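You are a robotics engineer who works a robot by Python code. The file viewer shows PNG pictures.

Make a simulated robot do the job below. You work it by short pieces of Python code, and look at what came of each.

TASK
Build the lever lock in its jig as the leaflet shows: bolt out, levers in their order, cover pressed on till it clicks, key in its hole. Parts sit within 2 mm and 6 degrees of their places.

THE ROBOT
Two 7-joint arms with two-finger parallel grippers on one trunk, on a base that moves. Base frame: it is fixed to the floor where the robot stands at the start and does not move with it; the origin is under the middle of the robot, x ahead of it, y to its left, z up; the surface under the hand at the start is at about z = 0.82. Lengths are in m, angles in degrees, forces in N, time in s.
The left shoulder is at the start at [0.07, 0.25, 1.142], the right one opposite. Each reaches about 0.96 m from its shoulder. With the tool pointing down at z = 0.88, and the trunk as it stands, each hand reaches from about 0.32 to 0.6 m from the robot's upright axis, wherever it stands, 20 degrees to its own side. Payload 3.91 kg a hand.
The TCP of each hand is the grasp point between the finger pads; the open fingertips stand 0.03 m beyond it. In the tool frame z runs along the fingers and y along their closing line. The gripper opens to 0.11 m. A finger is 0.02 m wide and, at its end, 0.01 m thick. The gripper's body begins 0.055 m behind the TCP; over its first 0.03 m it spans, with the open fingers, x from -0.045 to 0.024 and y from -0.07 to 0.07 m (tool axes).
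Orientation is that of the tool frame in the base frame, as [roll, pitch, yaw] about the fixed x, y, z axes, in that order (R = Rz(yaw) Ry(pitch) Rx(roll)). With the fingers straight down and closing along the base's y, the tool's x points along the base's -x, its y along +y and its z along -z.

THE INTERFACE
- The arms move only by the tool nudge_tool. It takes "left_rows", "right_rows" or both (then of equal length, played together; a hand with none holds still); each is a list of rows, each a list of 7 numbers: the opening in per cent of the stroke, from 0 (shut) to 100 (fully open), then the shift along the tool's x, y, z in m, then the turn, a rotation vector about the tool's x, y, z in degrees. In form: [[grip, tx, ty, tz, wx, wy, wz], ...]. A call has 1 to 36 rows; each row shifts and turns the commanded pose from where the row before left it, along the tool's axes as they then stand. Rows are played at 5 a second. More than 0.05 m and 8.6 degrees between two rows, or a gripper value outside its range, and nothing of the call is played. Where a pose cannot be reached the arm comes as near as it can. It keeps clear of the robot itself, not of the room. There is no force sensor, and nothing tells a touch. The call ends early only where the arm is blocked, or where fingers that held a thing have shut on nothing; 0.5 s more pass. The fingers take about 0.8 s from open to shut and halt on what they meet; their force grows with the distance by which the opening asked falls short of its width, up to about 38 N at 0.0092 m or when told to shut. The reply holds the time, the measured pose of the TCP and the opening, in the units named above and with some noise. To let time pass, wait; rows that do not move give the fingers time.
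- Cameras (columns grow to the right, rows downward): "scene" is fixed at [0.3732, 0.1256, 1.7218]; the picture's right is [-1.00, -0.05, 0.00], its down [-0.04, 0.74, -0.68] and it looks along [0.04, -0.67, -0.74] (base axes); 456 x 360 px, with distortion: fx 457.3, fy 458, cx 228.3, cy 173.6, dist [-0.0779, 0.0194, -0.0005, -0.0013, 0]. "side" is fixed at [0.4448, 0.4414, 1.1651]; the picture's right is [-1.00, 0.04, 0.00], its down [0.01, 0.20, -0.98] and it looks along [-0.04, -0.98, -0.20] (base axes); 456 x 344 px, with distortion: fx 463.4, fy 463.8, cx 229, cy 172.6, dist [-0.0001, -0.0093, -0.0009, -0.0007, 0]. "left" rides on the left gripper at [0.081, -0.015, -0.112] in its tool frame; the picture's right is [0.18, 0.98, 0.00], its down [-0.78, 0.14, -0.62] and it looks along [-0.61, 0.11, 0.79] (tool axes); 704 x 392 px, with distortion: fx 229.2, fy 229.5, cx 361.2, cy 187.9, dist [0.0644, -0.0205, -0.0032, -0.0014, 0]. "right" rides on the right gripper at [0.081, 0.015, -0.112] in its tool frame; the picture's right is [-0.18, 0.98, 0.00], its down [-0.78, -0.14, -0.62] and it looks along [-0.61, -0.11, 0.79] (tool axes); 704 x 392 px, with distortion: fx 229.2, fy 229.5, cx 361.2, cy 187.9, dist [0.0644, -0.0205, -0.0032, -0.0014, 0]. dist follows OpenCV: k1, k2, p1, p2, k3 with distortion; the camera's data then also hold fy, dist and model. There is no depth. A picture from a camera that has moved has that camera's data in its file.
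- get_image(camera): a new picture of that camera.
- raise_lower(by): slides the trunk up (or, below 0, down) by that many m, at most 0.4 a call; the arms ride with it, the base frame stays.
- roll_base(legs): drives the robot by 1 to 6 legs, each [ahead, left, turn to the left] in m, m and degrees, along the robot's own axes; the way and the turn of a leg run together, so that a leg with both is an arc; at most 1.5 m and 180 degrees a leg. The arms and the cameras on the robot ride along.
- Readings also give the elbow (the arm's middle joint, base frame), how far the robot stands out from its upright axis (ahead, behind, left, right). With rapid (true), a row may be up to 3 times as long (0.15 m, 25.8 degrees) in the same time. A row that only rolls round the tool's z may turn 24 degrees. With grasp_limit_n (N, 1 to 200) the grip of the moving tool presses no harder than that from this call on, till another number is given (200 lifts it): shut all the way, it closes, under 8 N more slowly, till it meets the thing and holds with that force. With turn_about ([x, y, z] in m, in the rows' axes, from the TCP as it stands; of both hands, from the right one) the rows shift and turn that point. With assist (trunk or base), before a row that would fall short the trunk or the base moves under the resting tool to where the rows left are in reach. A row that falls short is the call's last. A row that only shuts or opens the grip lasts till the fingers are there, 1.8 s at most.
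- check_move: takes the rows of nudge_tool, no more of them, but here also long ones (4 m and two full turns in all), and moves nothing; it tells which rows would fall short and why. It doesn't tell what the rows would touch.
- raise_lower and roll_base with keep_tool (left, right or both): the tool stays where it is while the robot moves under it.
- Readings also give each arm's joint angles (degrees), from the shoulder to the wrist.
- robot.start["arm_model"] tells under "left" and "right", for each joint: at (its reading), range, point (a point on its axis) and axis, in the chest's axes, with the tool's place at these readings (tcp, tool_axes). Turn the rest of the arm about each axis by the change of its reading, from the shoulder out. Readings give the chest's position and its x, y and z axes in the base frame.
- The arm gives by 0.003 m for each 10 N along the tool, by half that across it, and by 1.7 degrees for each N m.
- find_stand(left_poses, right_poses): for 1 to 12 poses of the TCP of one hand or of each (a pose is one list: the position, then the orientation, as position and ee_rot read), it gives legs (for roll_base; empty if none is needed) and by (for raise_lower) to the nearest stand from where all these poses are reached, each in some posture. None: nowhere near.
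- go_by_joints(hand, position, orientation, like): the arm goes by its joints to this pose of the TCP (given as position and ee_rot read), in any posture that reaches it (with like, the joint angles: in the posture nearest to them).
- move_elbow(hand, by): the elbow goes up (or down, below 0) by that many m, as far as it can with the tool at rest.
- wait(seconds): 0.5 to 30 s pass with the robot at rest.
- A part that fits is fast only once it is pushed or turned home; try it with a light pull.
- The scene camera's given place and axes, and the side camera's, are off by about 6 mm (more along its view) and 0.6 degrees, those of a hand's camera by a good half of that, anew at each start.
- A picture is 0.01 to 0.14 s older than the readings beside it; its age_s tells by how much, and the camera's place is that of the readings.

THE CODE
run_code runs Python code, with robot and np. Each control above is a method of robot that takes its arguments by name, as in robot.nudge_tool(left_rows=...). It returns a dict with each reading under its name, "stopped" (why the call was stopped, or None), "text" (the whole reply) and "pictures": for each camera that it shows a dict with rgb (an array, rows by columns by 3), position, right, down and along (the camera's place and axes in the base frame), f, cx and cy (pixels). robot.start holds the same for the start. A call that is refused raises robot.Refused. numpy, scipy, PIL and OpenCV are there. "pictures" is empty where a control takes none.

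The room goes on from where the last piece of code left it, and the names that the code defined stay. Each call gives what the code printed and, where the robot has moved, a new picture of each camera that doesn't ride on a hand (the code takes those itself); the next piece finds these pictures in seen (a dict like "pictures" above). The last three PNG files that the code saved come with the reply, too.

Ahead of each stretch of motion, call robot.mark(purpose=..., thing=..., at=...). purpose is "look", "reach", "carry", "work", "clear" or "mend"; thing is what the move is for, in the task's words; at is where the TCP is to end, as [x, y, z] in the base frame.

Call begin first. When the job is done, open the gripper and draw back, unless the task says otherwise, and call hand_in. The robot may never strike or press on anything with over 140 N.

Request:
begin()

```text
The code runs in /workdir/runs/start0.
clock: 0.0
left_position: [0.4997, -0.0468, 1.1801]
left_ee_rot: [179.9, -0.1, 179.9]
left_width: 0.1099
left_joint angles: [102.4, 9.6, -70.0, 91.7, -76.3, 111.1, -93.2]
left_elbow: [0.4575, 0.2939, 1.2345]
right_position: [0.3969, -0.4585, 1.0751]
right_ee_rot: [-180.0, -0.1, 180.0]
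right_width: 0.11
right_joint angles: [8.3, 99.3, 7.3, 123.2, -73.7, 97.7, -145.8]
right_elbow: [0.0821, -0.6444, 1.2112]
trunk travel left (down, up): [-0.577, 0.363]
robot x, y, heading: [-0.0011, -0.0012, 0.2]
stands out: [0.547, 0.29, 0.367, 0.725]
chest position: [0.0044, -0.0039, 1.1417]
chest axes: [[1.0, 0.0, -0.0031], [0.0, 1.0, 0.0019], [0.0031, -0.0019, 1.0]]
at 0 s; pictures: scene, side
```

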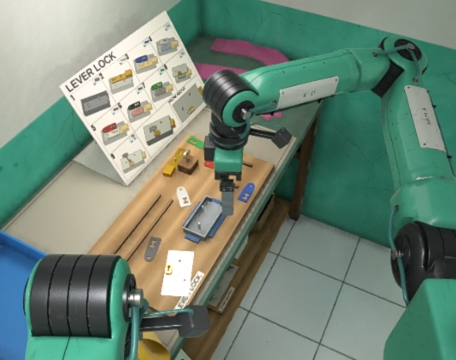

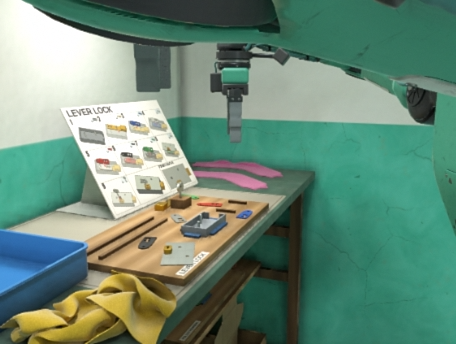

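```python
import numpy as np, cv2, json
from PIL import Image
print(robot.start.keys())
print(robot.start['text'])
print(robot.start['arm_model'])
P={}
for c in ['scene','side','left','right']:
    r=robot.get_image(camera=c)
    p=r['pictures'][c]; P[c]=p
    print(c,{k:v for k,v in p.items() if k!='rgb'})
def save(im,name,s=1):
    im=cv2.resize(im,None,fx=s,fy=s,interpolation=cv2.INTER_CUBIC)
    Image.fromarray(im).save(name)
save(P['scene']['rgb'],'scene.png',3)
save(P['left']['rgb'],'left.png',2)
save(P['right']['rgb'],'right.png',2)
```

```text
dict_keys(['stopped', 'text', 'clock', 'left_position', 'left_ee_rot', 'left_width', 'left_joint angles', 'left_elbow', 'right_position', 'right_ee_rot', 'right_width', 'right_joint angles', 'right_elbow', 'trunk travel left (down, up)', 'robot x, y, heading', 'stands out', 'chest position', 'chest axes', 'pictures', 'arm_model'])
clock: 0.0
left_position: [0.4997, -0.0468, 1.1801]
left_ee_rot: [179.9, -0.1, 179.9]
left_width: 0.1099
left_joint angles: [102.4, 9.6, -70.0, 91.7, -76.3, 111.1, -93.2]
left_elbow: [0.4575, 0.2939, 1.2345]
right_position: [0.3969, -0.4585, 1.0751]
right_ee_rot: [-180.0, -0.1, 180.0]
right_width: 0.11
right_joint angles: [8.3, 99.3, 7.3, 123.2, -73.7, 97.7, -145.8]
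right_elbow: [0.0821, -0.6444, 1.2112]
trunk travel left (down, up): [-0.577, 0.363]
robot x, y, heading: [-0.0011, -0.0012, 0.2]
stands out: [0.547, 0.29, 0.367, 0.725]
chest position: [0.0044, -0.0039, 1.1417]
chest axes: [[1.0, 0.0, -0.0031], [0.0, 1.0, 0.0019], [0.0031, -0.0019, 1.0]]
{'left': {'at': [102.41, 9.55, -69.99, 91.67, -76.32, 111.13, -93.16], 'range': [[-66.0, 170.0], [-23.0, 147.0], [-147.0, 147.0], [2.0, 144.0], [-164.0, 164.0], [-115.0, 115.0], [-172.0, 172.0]], 'point': [[0.0664, 0.1765, 0.0002], [0.0664, 0.2521, 0.0001], [0.1819, 0.2721, 0.0258], [0.4529, 0.3001, 0.0933], [0.4781, 0.1928, 0.1408], [0.4905, -0.0413, 0.2322], [0.4908, -0.0415, 0.1772]], 'axis': [[0.0, -1.0, 0.0019], [-0.2179, 0.0018, 0.976], [-0.9624, -0.1663, -0.2146], [0.2602, -0.3391, -0.904], [-0.0495, 0.9304, -0.3633], [0.9985, 0.0551, 0.005], [-0.0052, 0.0027, 1.0]], 'slides': [False, False, False, False, False, False, False], 'tcp': [0.4915, -0.0418, 0.0422], 'tool_axes': [[-1.0, 0.0, -0.0052], [0.0, 1.0, -0.0027], [0.0052, -0.0027, -1.0]]}, 'right': {'at': [8.26, 99.31, 7.29, 123.22, -73.72, 97.72, -145.78], 'range': [[-66.0, 170.0], [-23.0, 147.0], [-147.0, 147.0], [2.0, 144.0], [-164.0, 164.0], [-115.0, 115.0], [-172.0, 172.0]], 'point': [[0.0664, -0.1723, 0.0009], [0.0664, -0.2479, 0.001], [0.0636, -0.3663, 0.0204], [0.0762, -0.6421, 0.0712], [0.1832, -0.5923, 0.093], [0.3891, -0.4518, 0.1274], [0.3894, -0.452, 0.0724]], 'axis': [[0.0, -1.0, 0.0019], [-0.9892, -0.0003, -0.1468], [-0.0238, -0.9865, 0.1619], [-0.2692, 0.1623, 0.9493], [0.8184, 0.5581, 0.1367], [-0.5627, 0.8266, -0.0056], [0.0052, -0.0033, -1.0]], 'slides': [False, False, False, False, False, False, False], 'tcp': [0.3901, -0.4525, -0.0626], 'tool_axes': [[-1.0, -0.0005, -0.0052], [-0.0005, 1.0, -0.0033], [0.0052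, -0.0033, -1.0]]}}
scene {'position': array([0.3732, 0.1256, 1.7218]), 'right': array([-0.9986, -0.0525,  0.    ]), 'down': array([-0.0387,  0.7368, -0.675 ]), 'along': array([ 0.0354, -0.6741, -0.7378]), 'f': 457.3, 'cx': 228.3, 'cy': 173.6, 'fy': 458.0, 'dist': array([-0.0779,  0.0194, -0.0005, -0.0013,  0.    ]), 'model': 'radial', 'age_s': 0.102}
side {'position': array([0.4448, 0.4414, 1.1651]), 'right': array([-0.9994,  0.0358,  0.    ]), 'down': array([ 0.0073,  0.2043, -0.9789]), 'along': array([-0.035 , -0.9782, -0.2045]), 'f': 463.4, 'cx': 229.0, 'cy': 172.6, 'fy': 463.8, 'dist': array([-0.0001, -0.0093, -0.0009, -0.0007,  0.    ]), 'model': 'radial', 'age_s': 0.066}
left {'position': array([ 0.4183, -0.0622,  1.2908]), 'right': array([-0.1797,  0.9837,  0.001 ]), 'down': array([0.7773, 0.1414, 0.6131]), 'along': array([ 0.603,  0.111, -0.79 ]), 'f': 229.2, 'cx': 361.2, 'cy': 187.9, 'fy': 229.5, 'dist': array([ 0.0644, -0.0205, -0.0032, -0.0014,  0.    ]), 'model': 'radial', 'age_s': 0.026}
right {'position': array([ 0.3164, -0.4417,  1.1861]), 'right': array([ 1.780e-01,  9.841e-01, -3.000e-04]), 'down': array([ 0.7771, -0.1403,  0.6136]), 'along': array([ 0.6037, -0.1094, -0.7896]), 'f': 229.2, 'cx': 361.2, 'cy': 187.9, 'fy': 229.5, 'dist': array([ 0.0644, -0.0205, -0.0032, -0.0014,  0.    ]), 'model': 'radial', 'age_s': 0.05}
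at 0 s; pictures: scene.png, left.png, right.png
```

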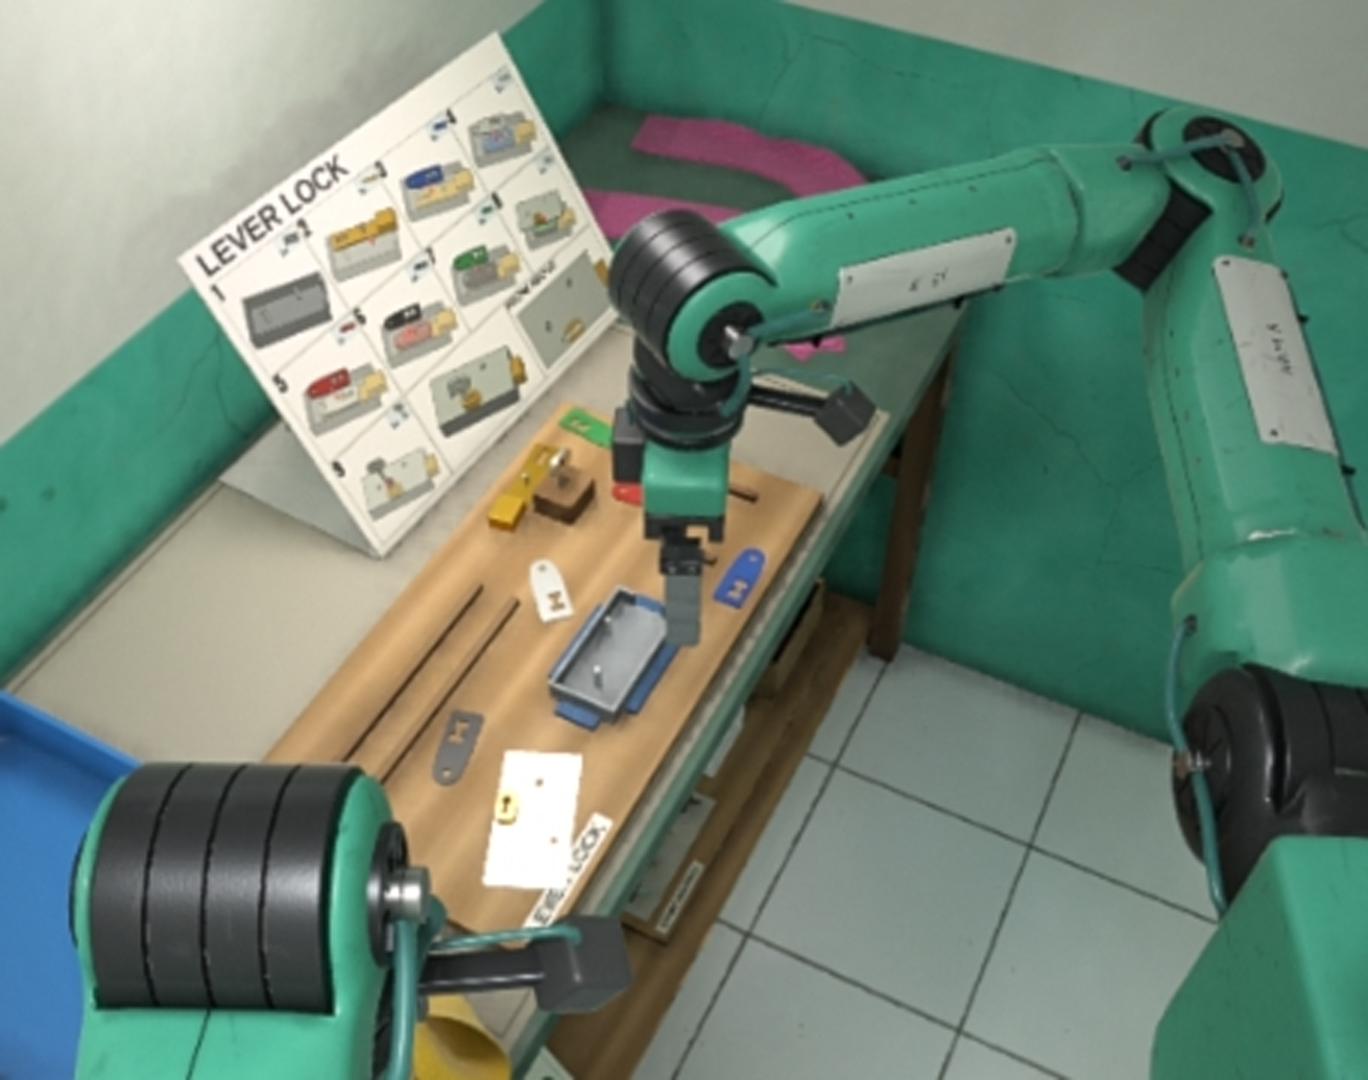

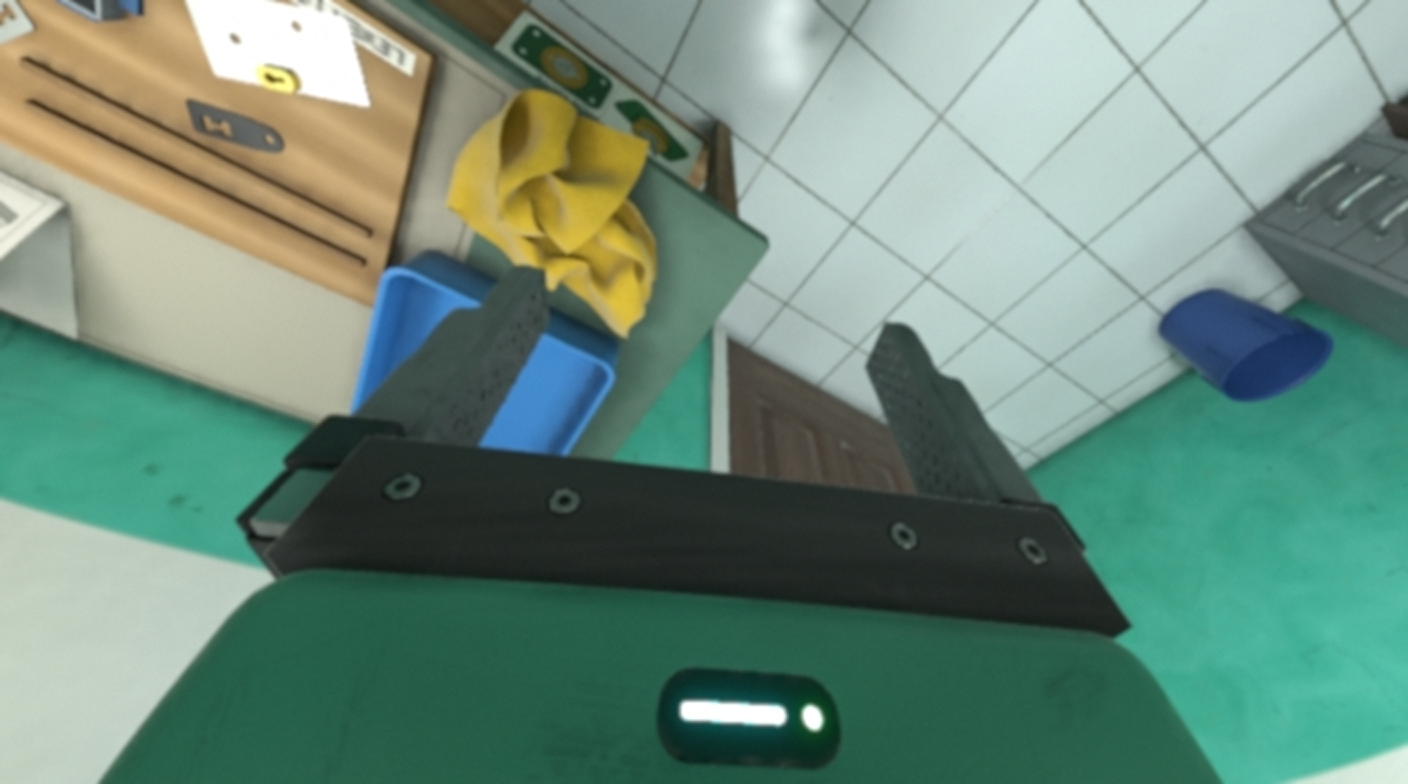

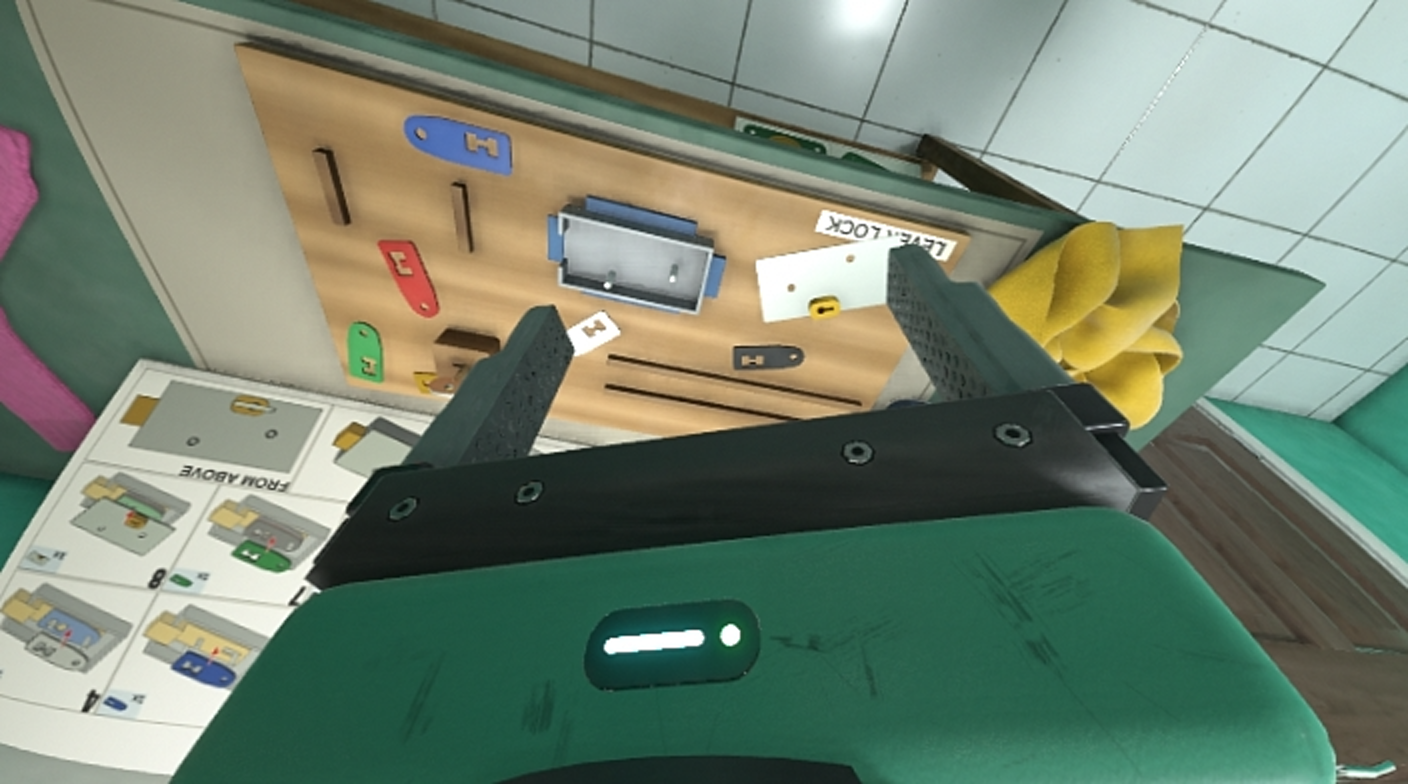

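```python
from scipy.spatial.transform import Rotation as Rot
def grab(c,n=6):
    ims=[];ps=[]
    for i in range(n):
        r=robot.get_image(camera=c); p=r['pictures'][c]; ims.append(p['rgb'].astype(np.float32)); ps.append(p)
    q=dict(p); q['rgb']=np.clip(np.mean(ims,0)+.5,0,255).astype(np.uint8)
    for k in ['position','right','down','along']: q[k]=np.mean([a[k] for a in ps],0)
    q['reading']={k:v for k,v in r.items() if k not in('pictures','text')}
    return q
def KD(p):
    return np.array([[p['f'],0,p['cx']],[0,p['fy'],p['cy']],[0,0,1.]]),np.array(p['dist'],float)
def Rc(p):
    M=np.array([p['right'],p['down'],p['along']],float)
    u,s,vt=np.linalg.svd(M); return u@vt
def proj(p,X):
    X=np.atleast_2d(np.array(X,float)); K,D=KD(p)
    Xc=(X-p['position'])@Rc(p).T
    return cv2.projectPoints(Xc,np.zeros(3),np.zeros(3),K,D)[0].reshape(-1,2)
def ray(p,uv):
    K,D=KD(p); uv=np.array(uv,float).reshape(-1,1,2)
    n=cv2.undistortPointsIter(uv,K,D,None,None,(3,50,1e-9)).reshape(-1,2)
    d=np.c_[n,np.ones(len(n))]@Rc(p)
    return d/np.linalg.norm(d,axis=1,keepdims=True)
def onz(p,uv,z):
    d=ray(p,uv); t=(z-p['position'][2])/d[:,2]
    return p['position']+d*t[:,None]
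def tri(obs):
    A=np.zeros((3,3));b=np.zeros(3)
    for p,uv in obs:
        d=ray(p,uv)[0]; M=np.eye(3)-np.outer(d,d); A+=M; b+=M@p['position']
    X=np.linalg.solve(A,b)
    return X,[np.round(proj(p,X)[0]-uv,1) for p,uv in obs]
def crop(p,x0,y0,x1,y1,s,name,rot=False,grid=0):
    im=p['rgb'] if isinstance(p,dict) else p
    c=cv2.resize(im[y0:y1,x0:x1],None,fx=s,fy=s,interpolation=cv2.INTER_CUBIC)
    if grid:
        for x in range((x0//grid+1)*grid,x1,grid):
            X=int((x-x0+.5)*s); cv2.line(c,(X,0),(X,8),(255,0,0),1); cv2.putText(c,str(x),(X-12,20),0,.4,(255,0,0),1)
        for y in range((y0//grid+1)*grid,y1,grid):
            Y=int((y-y0+.5)*s); cv2.line(c,(0,Y),(8,Y),(255,0,0),1); cv2.putText(c,str(y),(10,Y+4),0,.4,(255,0,0),1)
    if rot: c=np.ascontiguousarray(c[::-1,::-1])
    Image.fromarray(c).save(name)
S0={c:grab(c,10) for c in ['scene','side','left','right']}
print(S0['right']['reading'])
def rect(p,quad,W,H,name):
    M=cv2.getPerspectiveTransform(np.float32(quad),np.float32([[0,0],[W,0],[W,H],[0,H]]))
    im=cv2.warpPerspective(p['rgb'],M,(W,H),flags=cv2.INTER_CUBIC); Image.fromarray(im).save(name)
rect(S0['scene'],[[59,86],[166,10],[211,102],[126,185]],1300,950,'l1.png')
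rect(S0['side'],[[61,107],[156,99],[198,184],[115,218]],1300,950,'l2.png')
crop(S0['right'],0,170,230,392,6,'l3.png',rot=True)
```

```text
{'stopped': None, 'taken': ''}
at 0 s; pictures: l1.png, l2.png, l3.png
```

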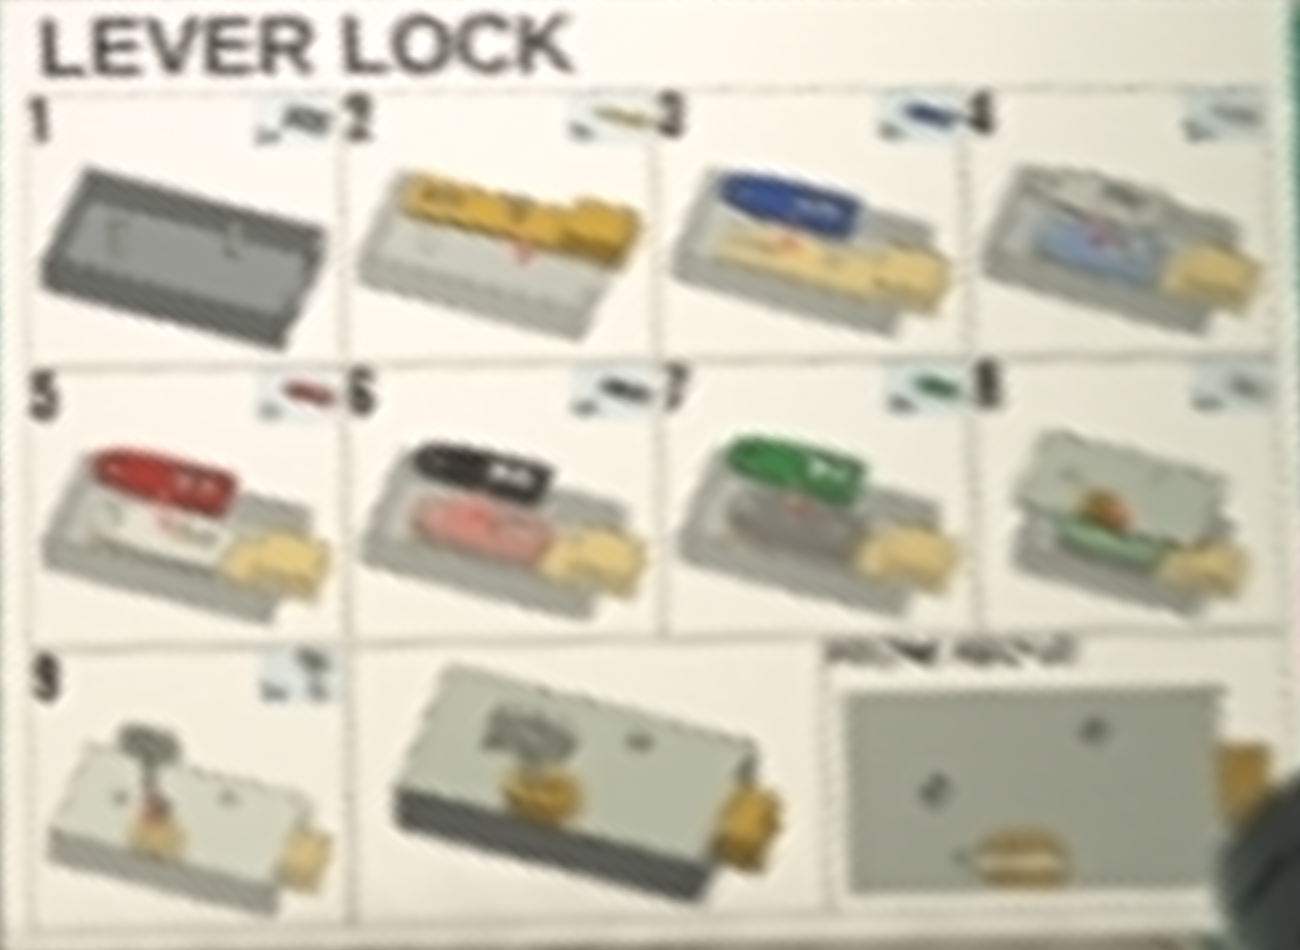

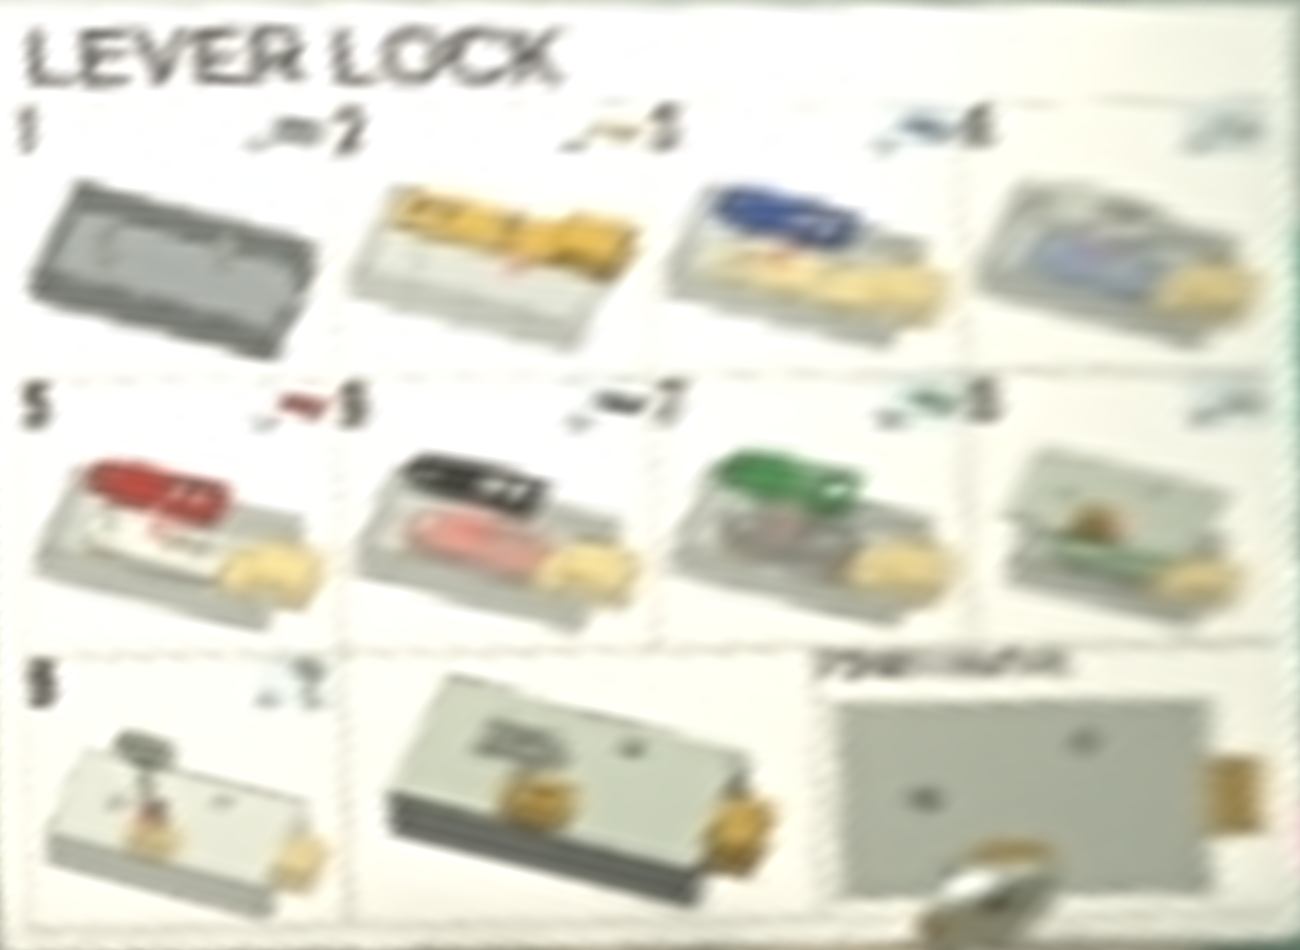

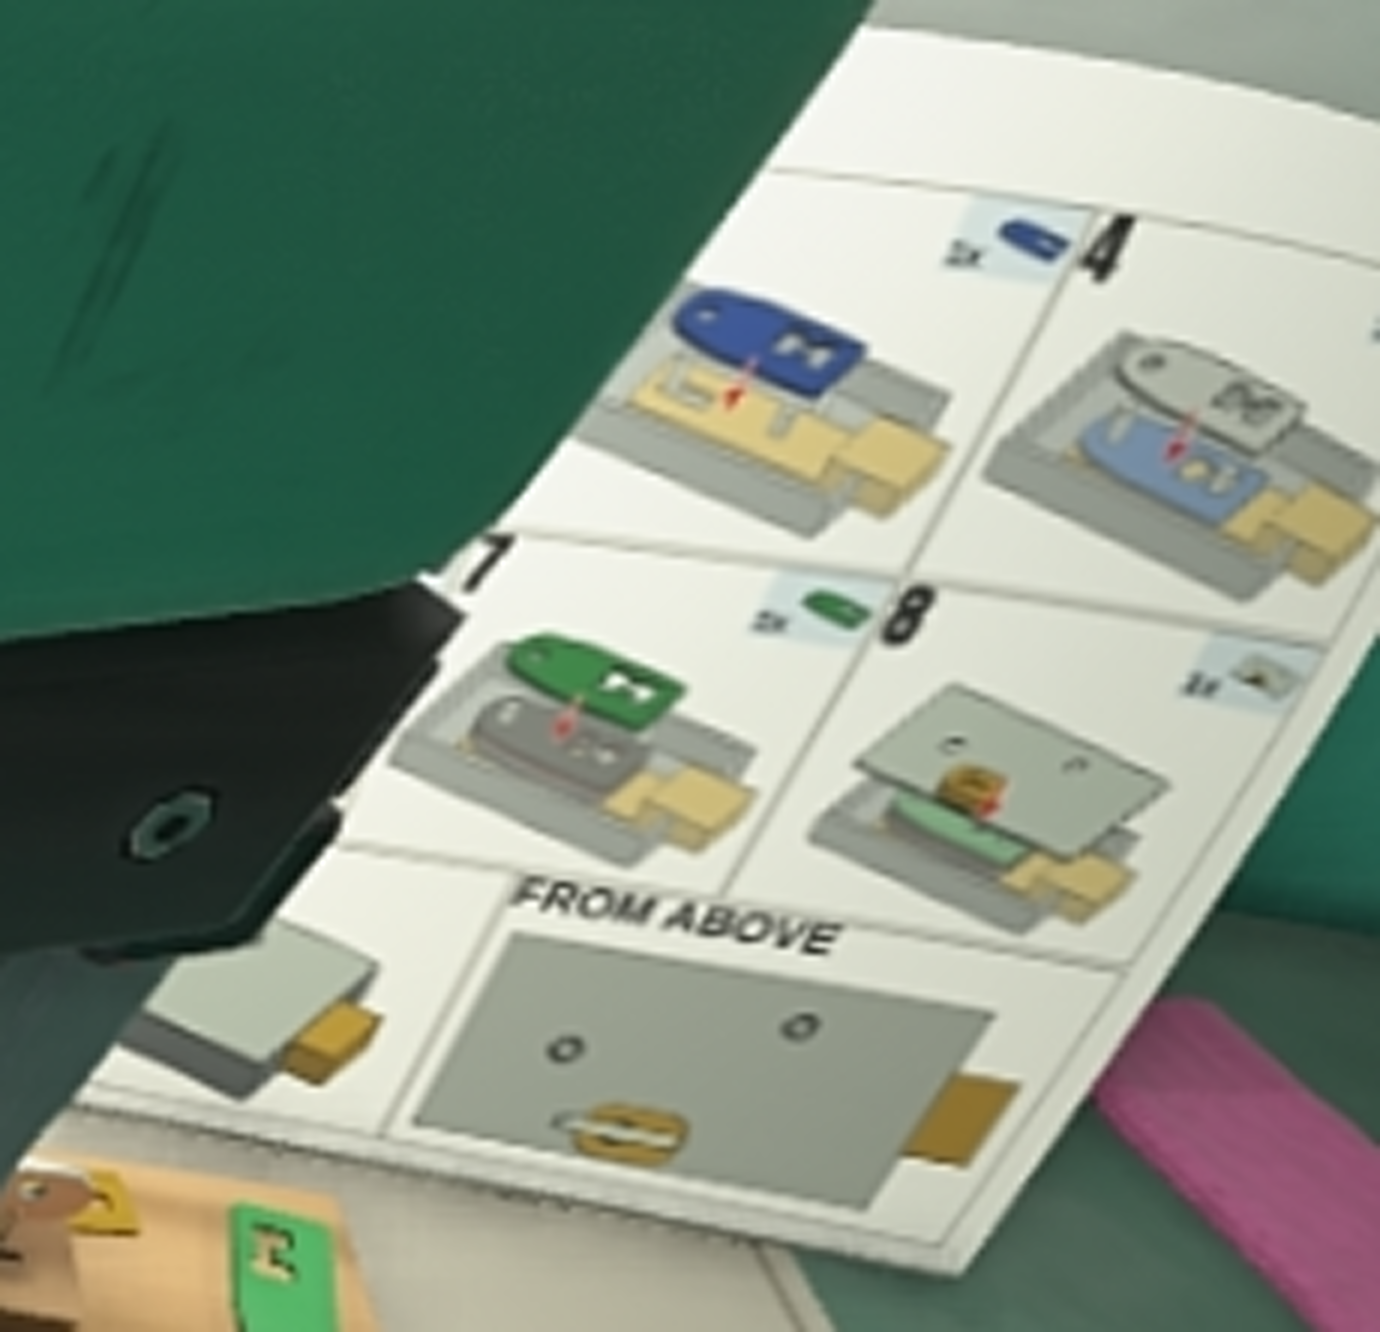

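```python
crop(S0['right'],150,40,390,215,6,'a.png',grid=10)
crop(S0['scene'],125,125,285,320,7,'b.png',grid=10)
crop(S0['side'],120,170,280,290,9,'c.png',grid=10)
```

```text
at 0 s; pictures: a.png, b.png, c.png
```

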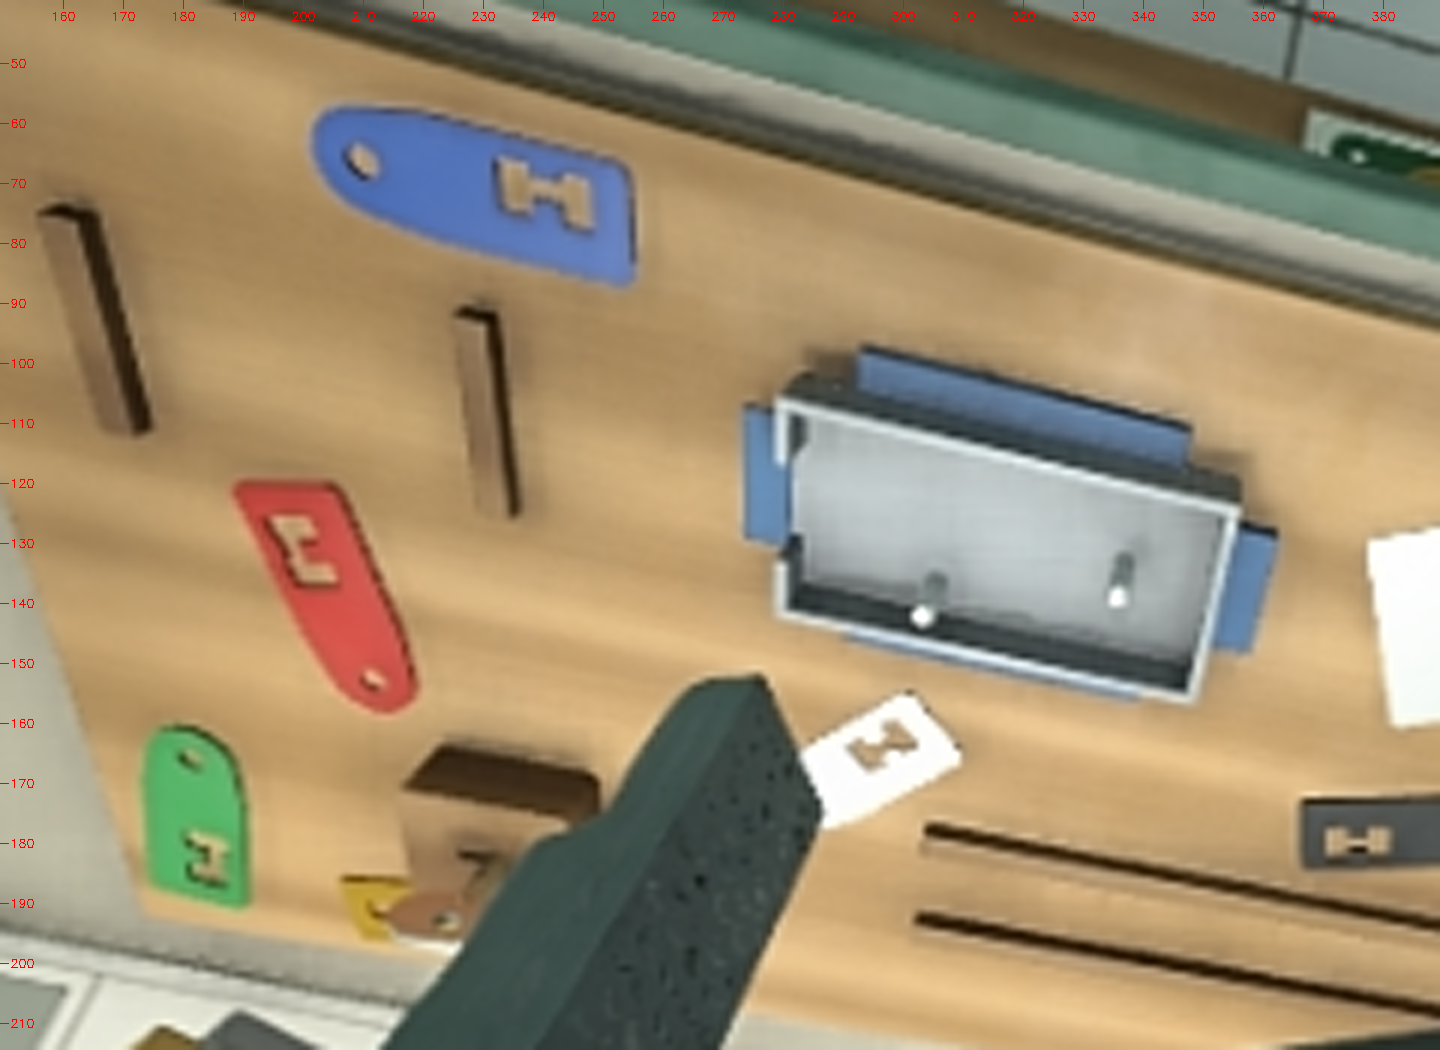

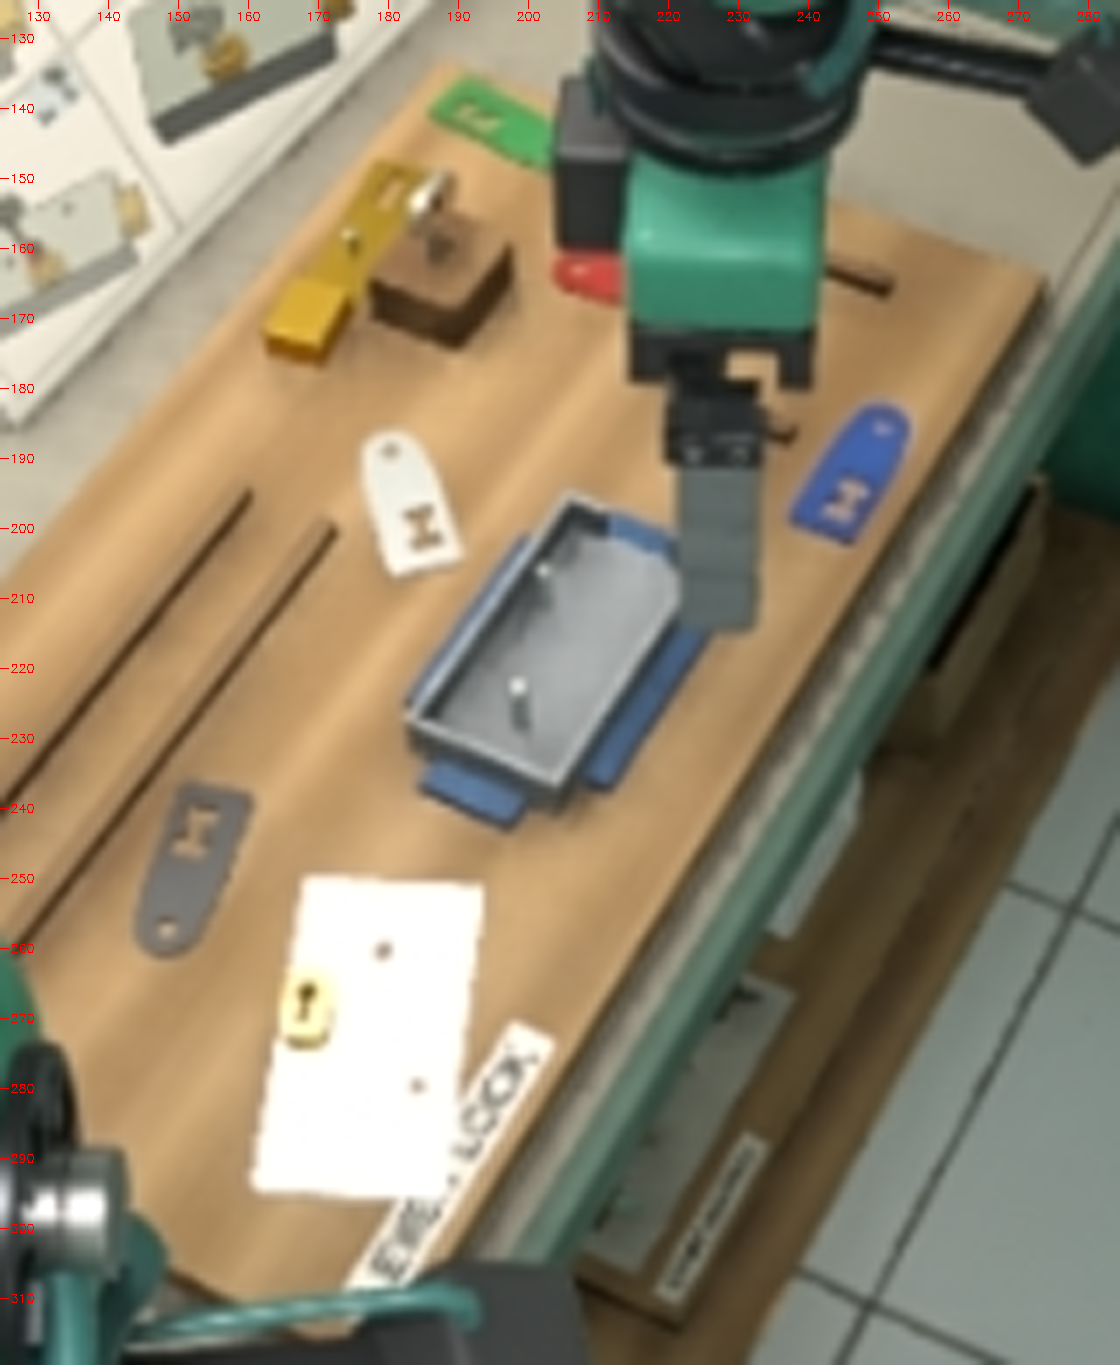

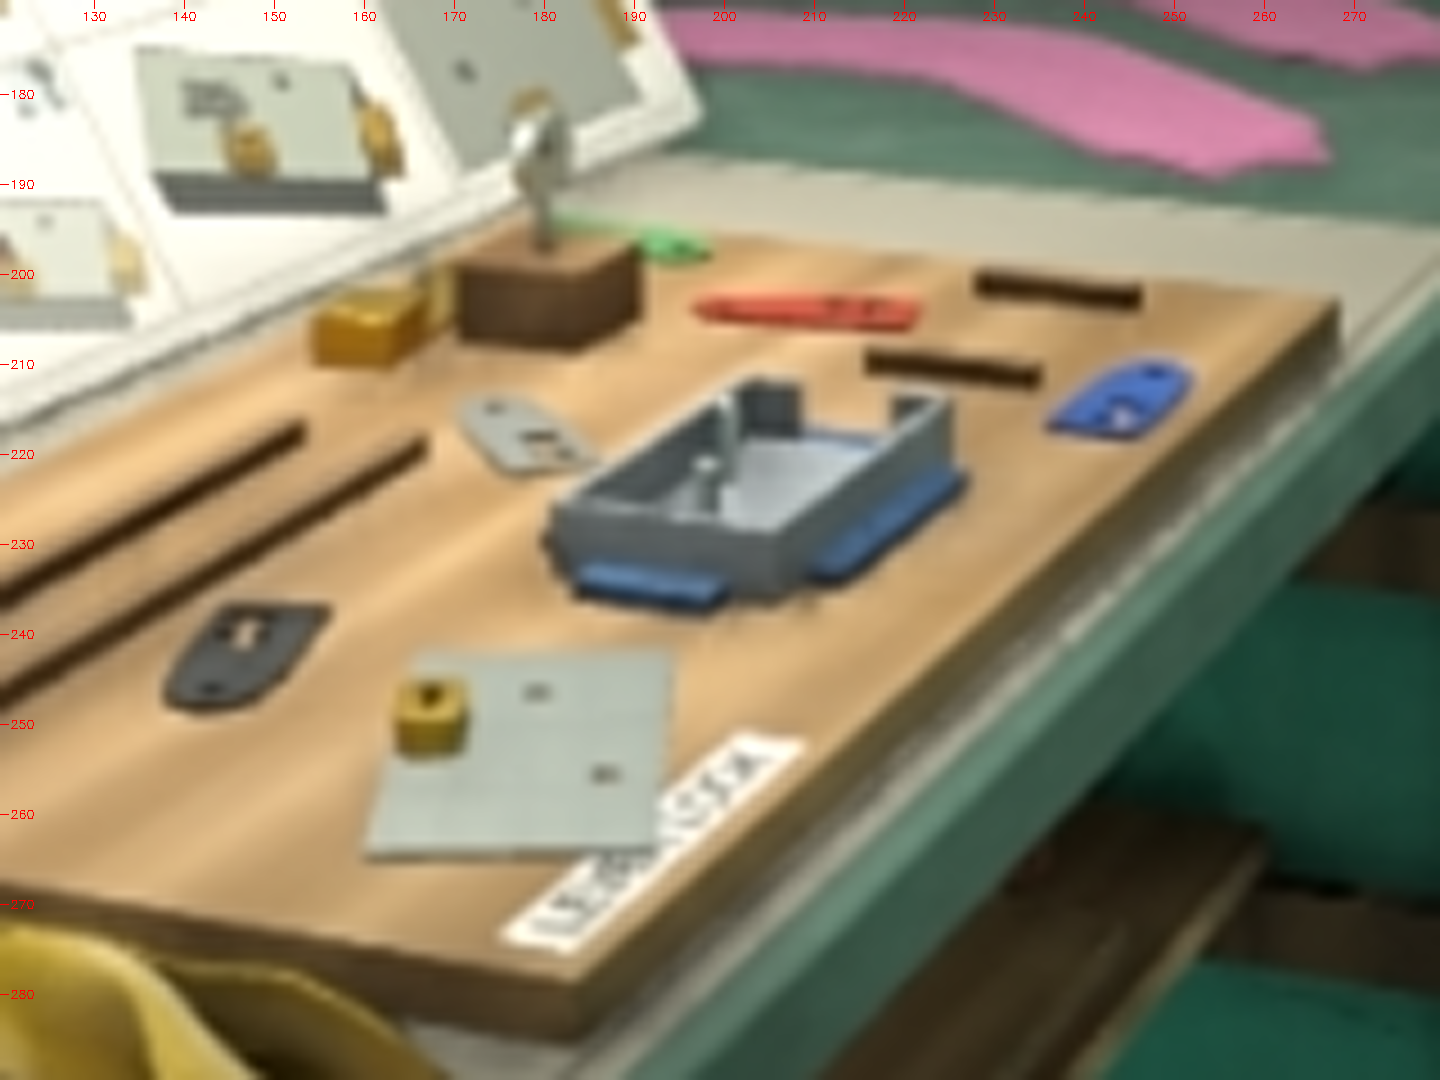

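```python
def cp(x0,y0,s): return lambda X,Y:np.array([x0+(X+.5)/s-.5,y0+(Y+.5)/s-.5])
a=cp(150,40,6);b=cp(125,125,7);c=cp(120,170,9)
R0,SC,SD,L0=S0['right'],S0['scene'],S0['side'],S0['left']
pts={'bluehole':[(R0,a(362,160)),(SC,b(883,428)),(SD,c(1155,372))],
'pivot':[(R0,a(1118,597)),(SC,b(518,686)),(SD,c(707,464))],
'post':[(R0,a(922,615)),(SC,b(544,570)),(SD,c(727,400))],
'c1':[(R0,a(1240,509)),(SC,b(558,785)),(SD,c(782,530))],
'c2':[(R0,a(1195,701)),(SC,b(405,717)),(SD,c(552,505))],
'c3':[(R0,a(777,614)),(SC,b(570,491)),(SD,c(742,377))],
'corner':[(R0,np.array([117,22.])),(SC,b(1046,277)),(SD,c(1338,298))],
'corner2':[(R0,a(143,915)),(SC,b(443,62))],
'rail':[(R0,a(922,845)),(SC,b(328,520)),(SD,c(420,436))],
}
for k,o in pts.items(): 
    X,e=tri(o); print(k,X.round(4),e)
def top(p,z,x0,x1,y0,y1,res,name=None,grid=.05):
    # picture: up=+x, left=+y
    xs=np.arange(x1,x0,-res); ys=np.arange(y1,y0,-res)
    Y,X=np.meshgrid(ys,xs)
    W=np.c_[X.ravel(),Y.ravel(),np.full(X.size,z)]
    Xc=(W-p['position'])@Rc(p).T
    x=Xc[:,0]/Xc[:,2];y=Xc[:,1]/Xc[:,2];r2=x*x+y*y;k1,k2,p1,p2,k3=p['dist']
    f=1+k1*r2+k2*r2*r2
    u=(x*f+2*p1*x*y+p2*(r2+2*x*x))*p['f']+p['cx']; v=(y*f+p1*(r2+2*y*y)+2*p2*x*y)*p['fy']+p['cy']
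    bad=(Xc[:,2]<0.01)|(r2>3.8); u[bad]=-10
    im=cv2.remap(p['rgb'],u.reshape(X.shape).astype('f4'),v.reshape(X.shape).astype('f4'),cv2.INTER_CUBIC)
    if grid:
        for g in np.arange(np.ceil(x0/grid)*grid,x1,grid):
            r=int((x1-g)/res); cv2.line(im,(0,r),(12,r),(255,0,0),1); cv2.putText(im,'%.3f'%g,(14,r+4),0,.45,(255,0,0),1)
        for g in np.arange(np.ceil(y0/grid)*grid,y1,grid):
            r=int((y1-g)/res); cv2.line(im,(r,0),(r,12),(255,0,0),1); cv2.putText(im,'%.3f'%g,(r-25,26),0,.45,(255,0,0),1)
    if name: Image.fromarray(im).save(name)
    return im
top(R0,.838,.2,.75,-.85,-.05,.0006,'a.png');top(SC,.838,.2,.75,-.85,-.05,.0006,'b.png');top(L0,.838,.2,.75,-.85,-.05,.0006,'c.png');
```

```text
bluehole [ 0.354  -0.6481  0.8388] [array([5.2, 5.9]), array([ 0.9, -1.7]), array([2.2, 1. ])]
pivot [ 0.4735 -0.5085  0.8574] [array([1.3, 4. ]), array([ 1.1, -0.9]), array([1.6, 1.7])]
post [ 0.4697 -0.5595  0.8573] [array([1.9, 3.9]), array([ 1. , -1.3]), array([1.7, 1.8])]
c1 [ 0.4566 -0.4727  0.8532] [array([1.3, 3.6]), array([ 1.4, -1. ]), array([1. , 1.6])]
c2 [ 0.5103 -0.4969  0.8516] [array([0.8, 3.7]), array([ 1.2, -0.5]), array([1.3, 1.7])]
c3 [ 0.4656 -0.5994  0.8516] [array([1.9, 3.9]), array([ 0.5, -1.1]), array([2.2, 1.6])]
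corner [ 0.2941 -0.7271  0.8388] [array([7.6, 6.7]), array([ 0.5, -1.4]), array([2.3, 0.3])]
corner2 [ 0.5433 -0.861   0.8151] [array([ 2.3, -0.9]), array([ 0.2, -1.3])]
rail [ 0.5511 -0.5923  0.8388] [array([1.3, 2.3]), array([ 0.8, -1.1]), array([1. , 1.6])]
at 0 s; pictures: a.png, b.png, c.png
```

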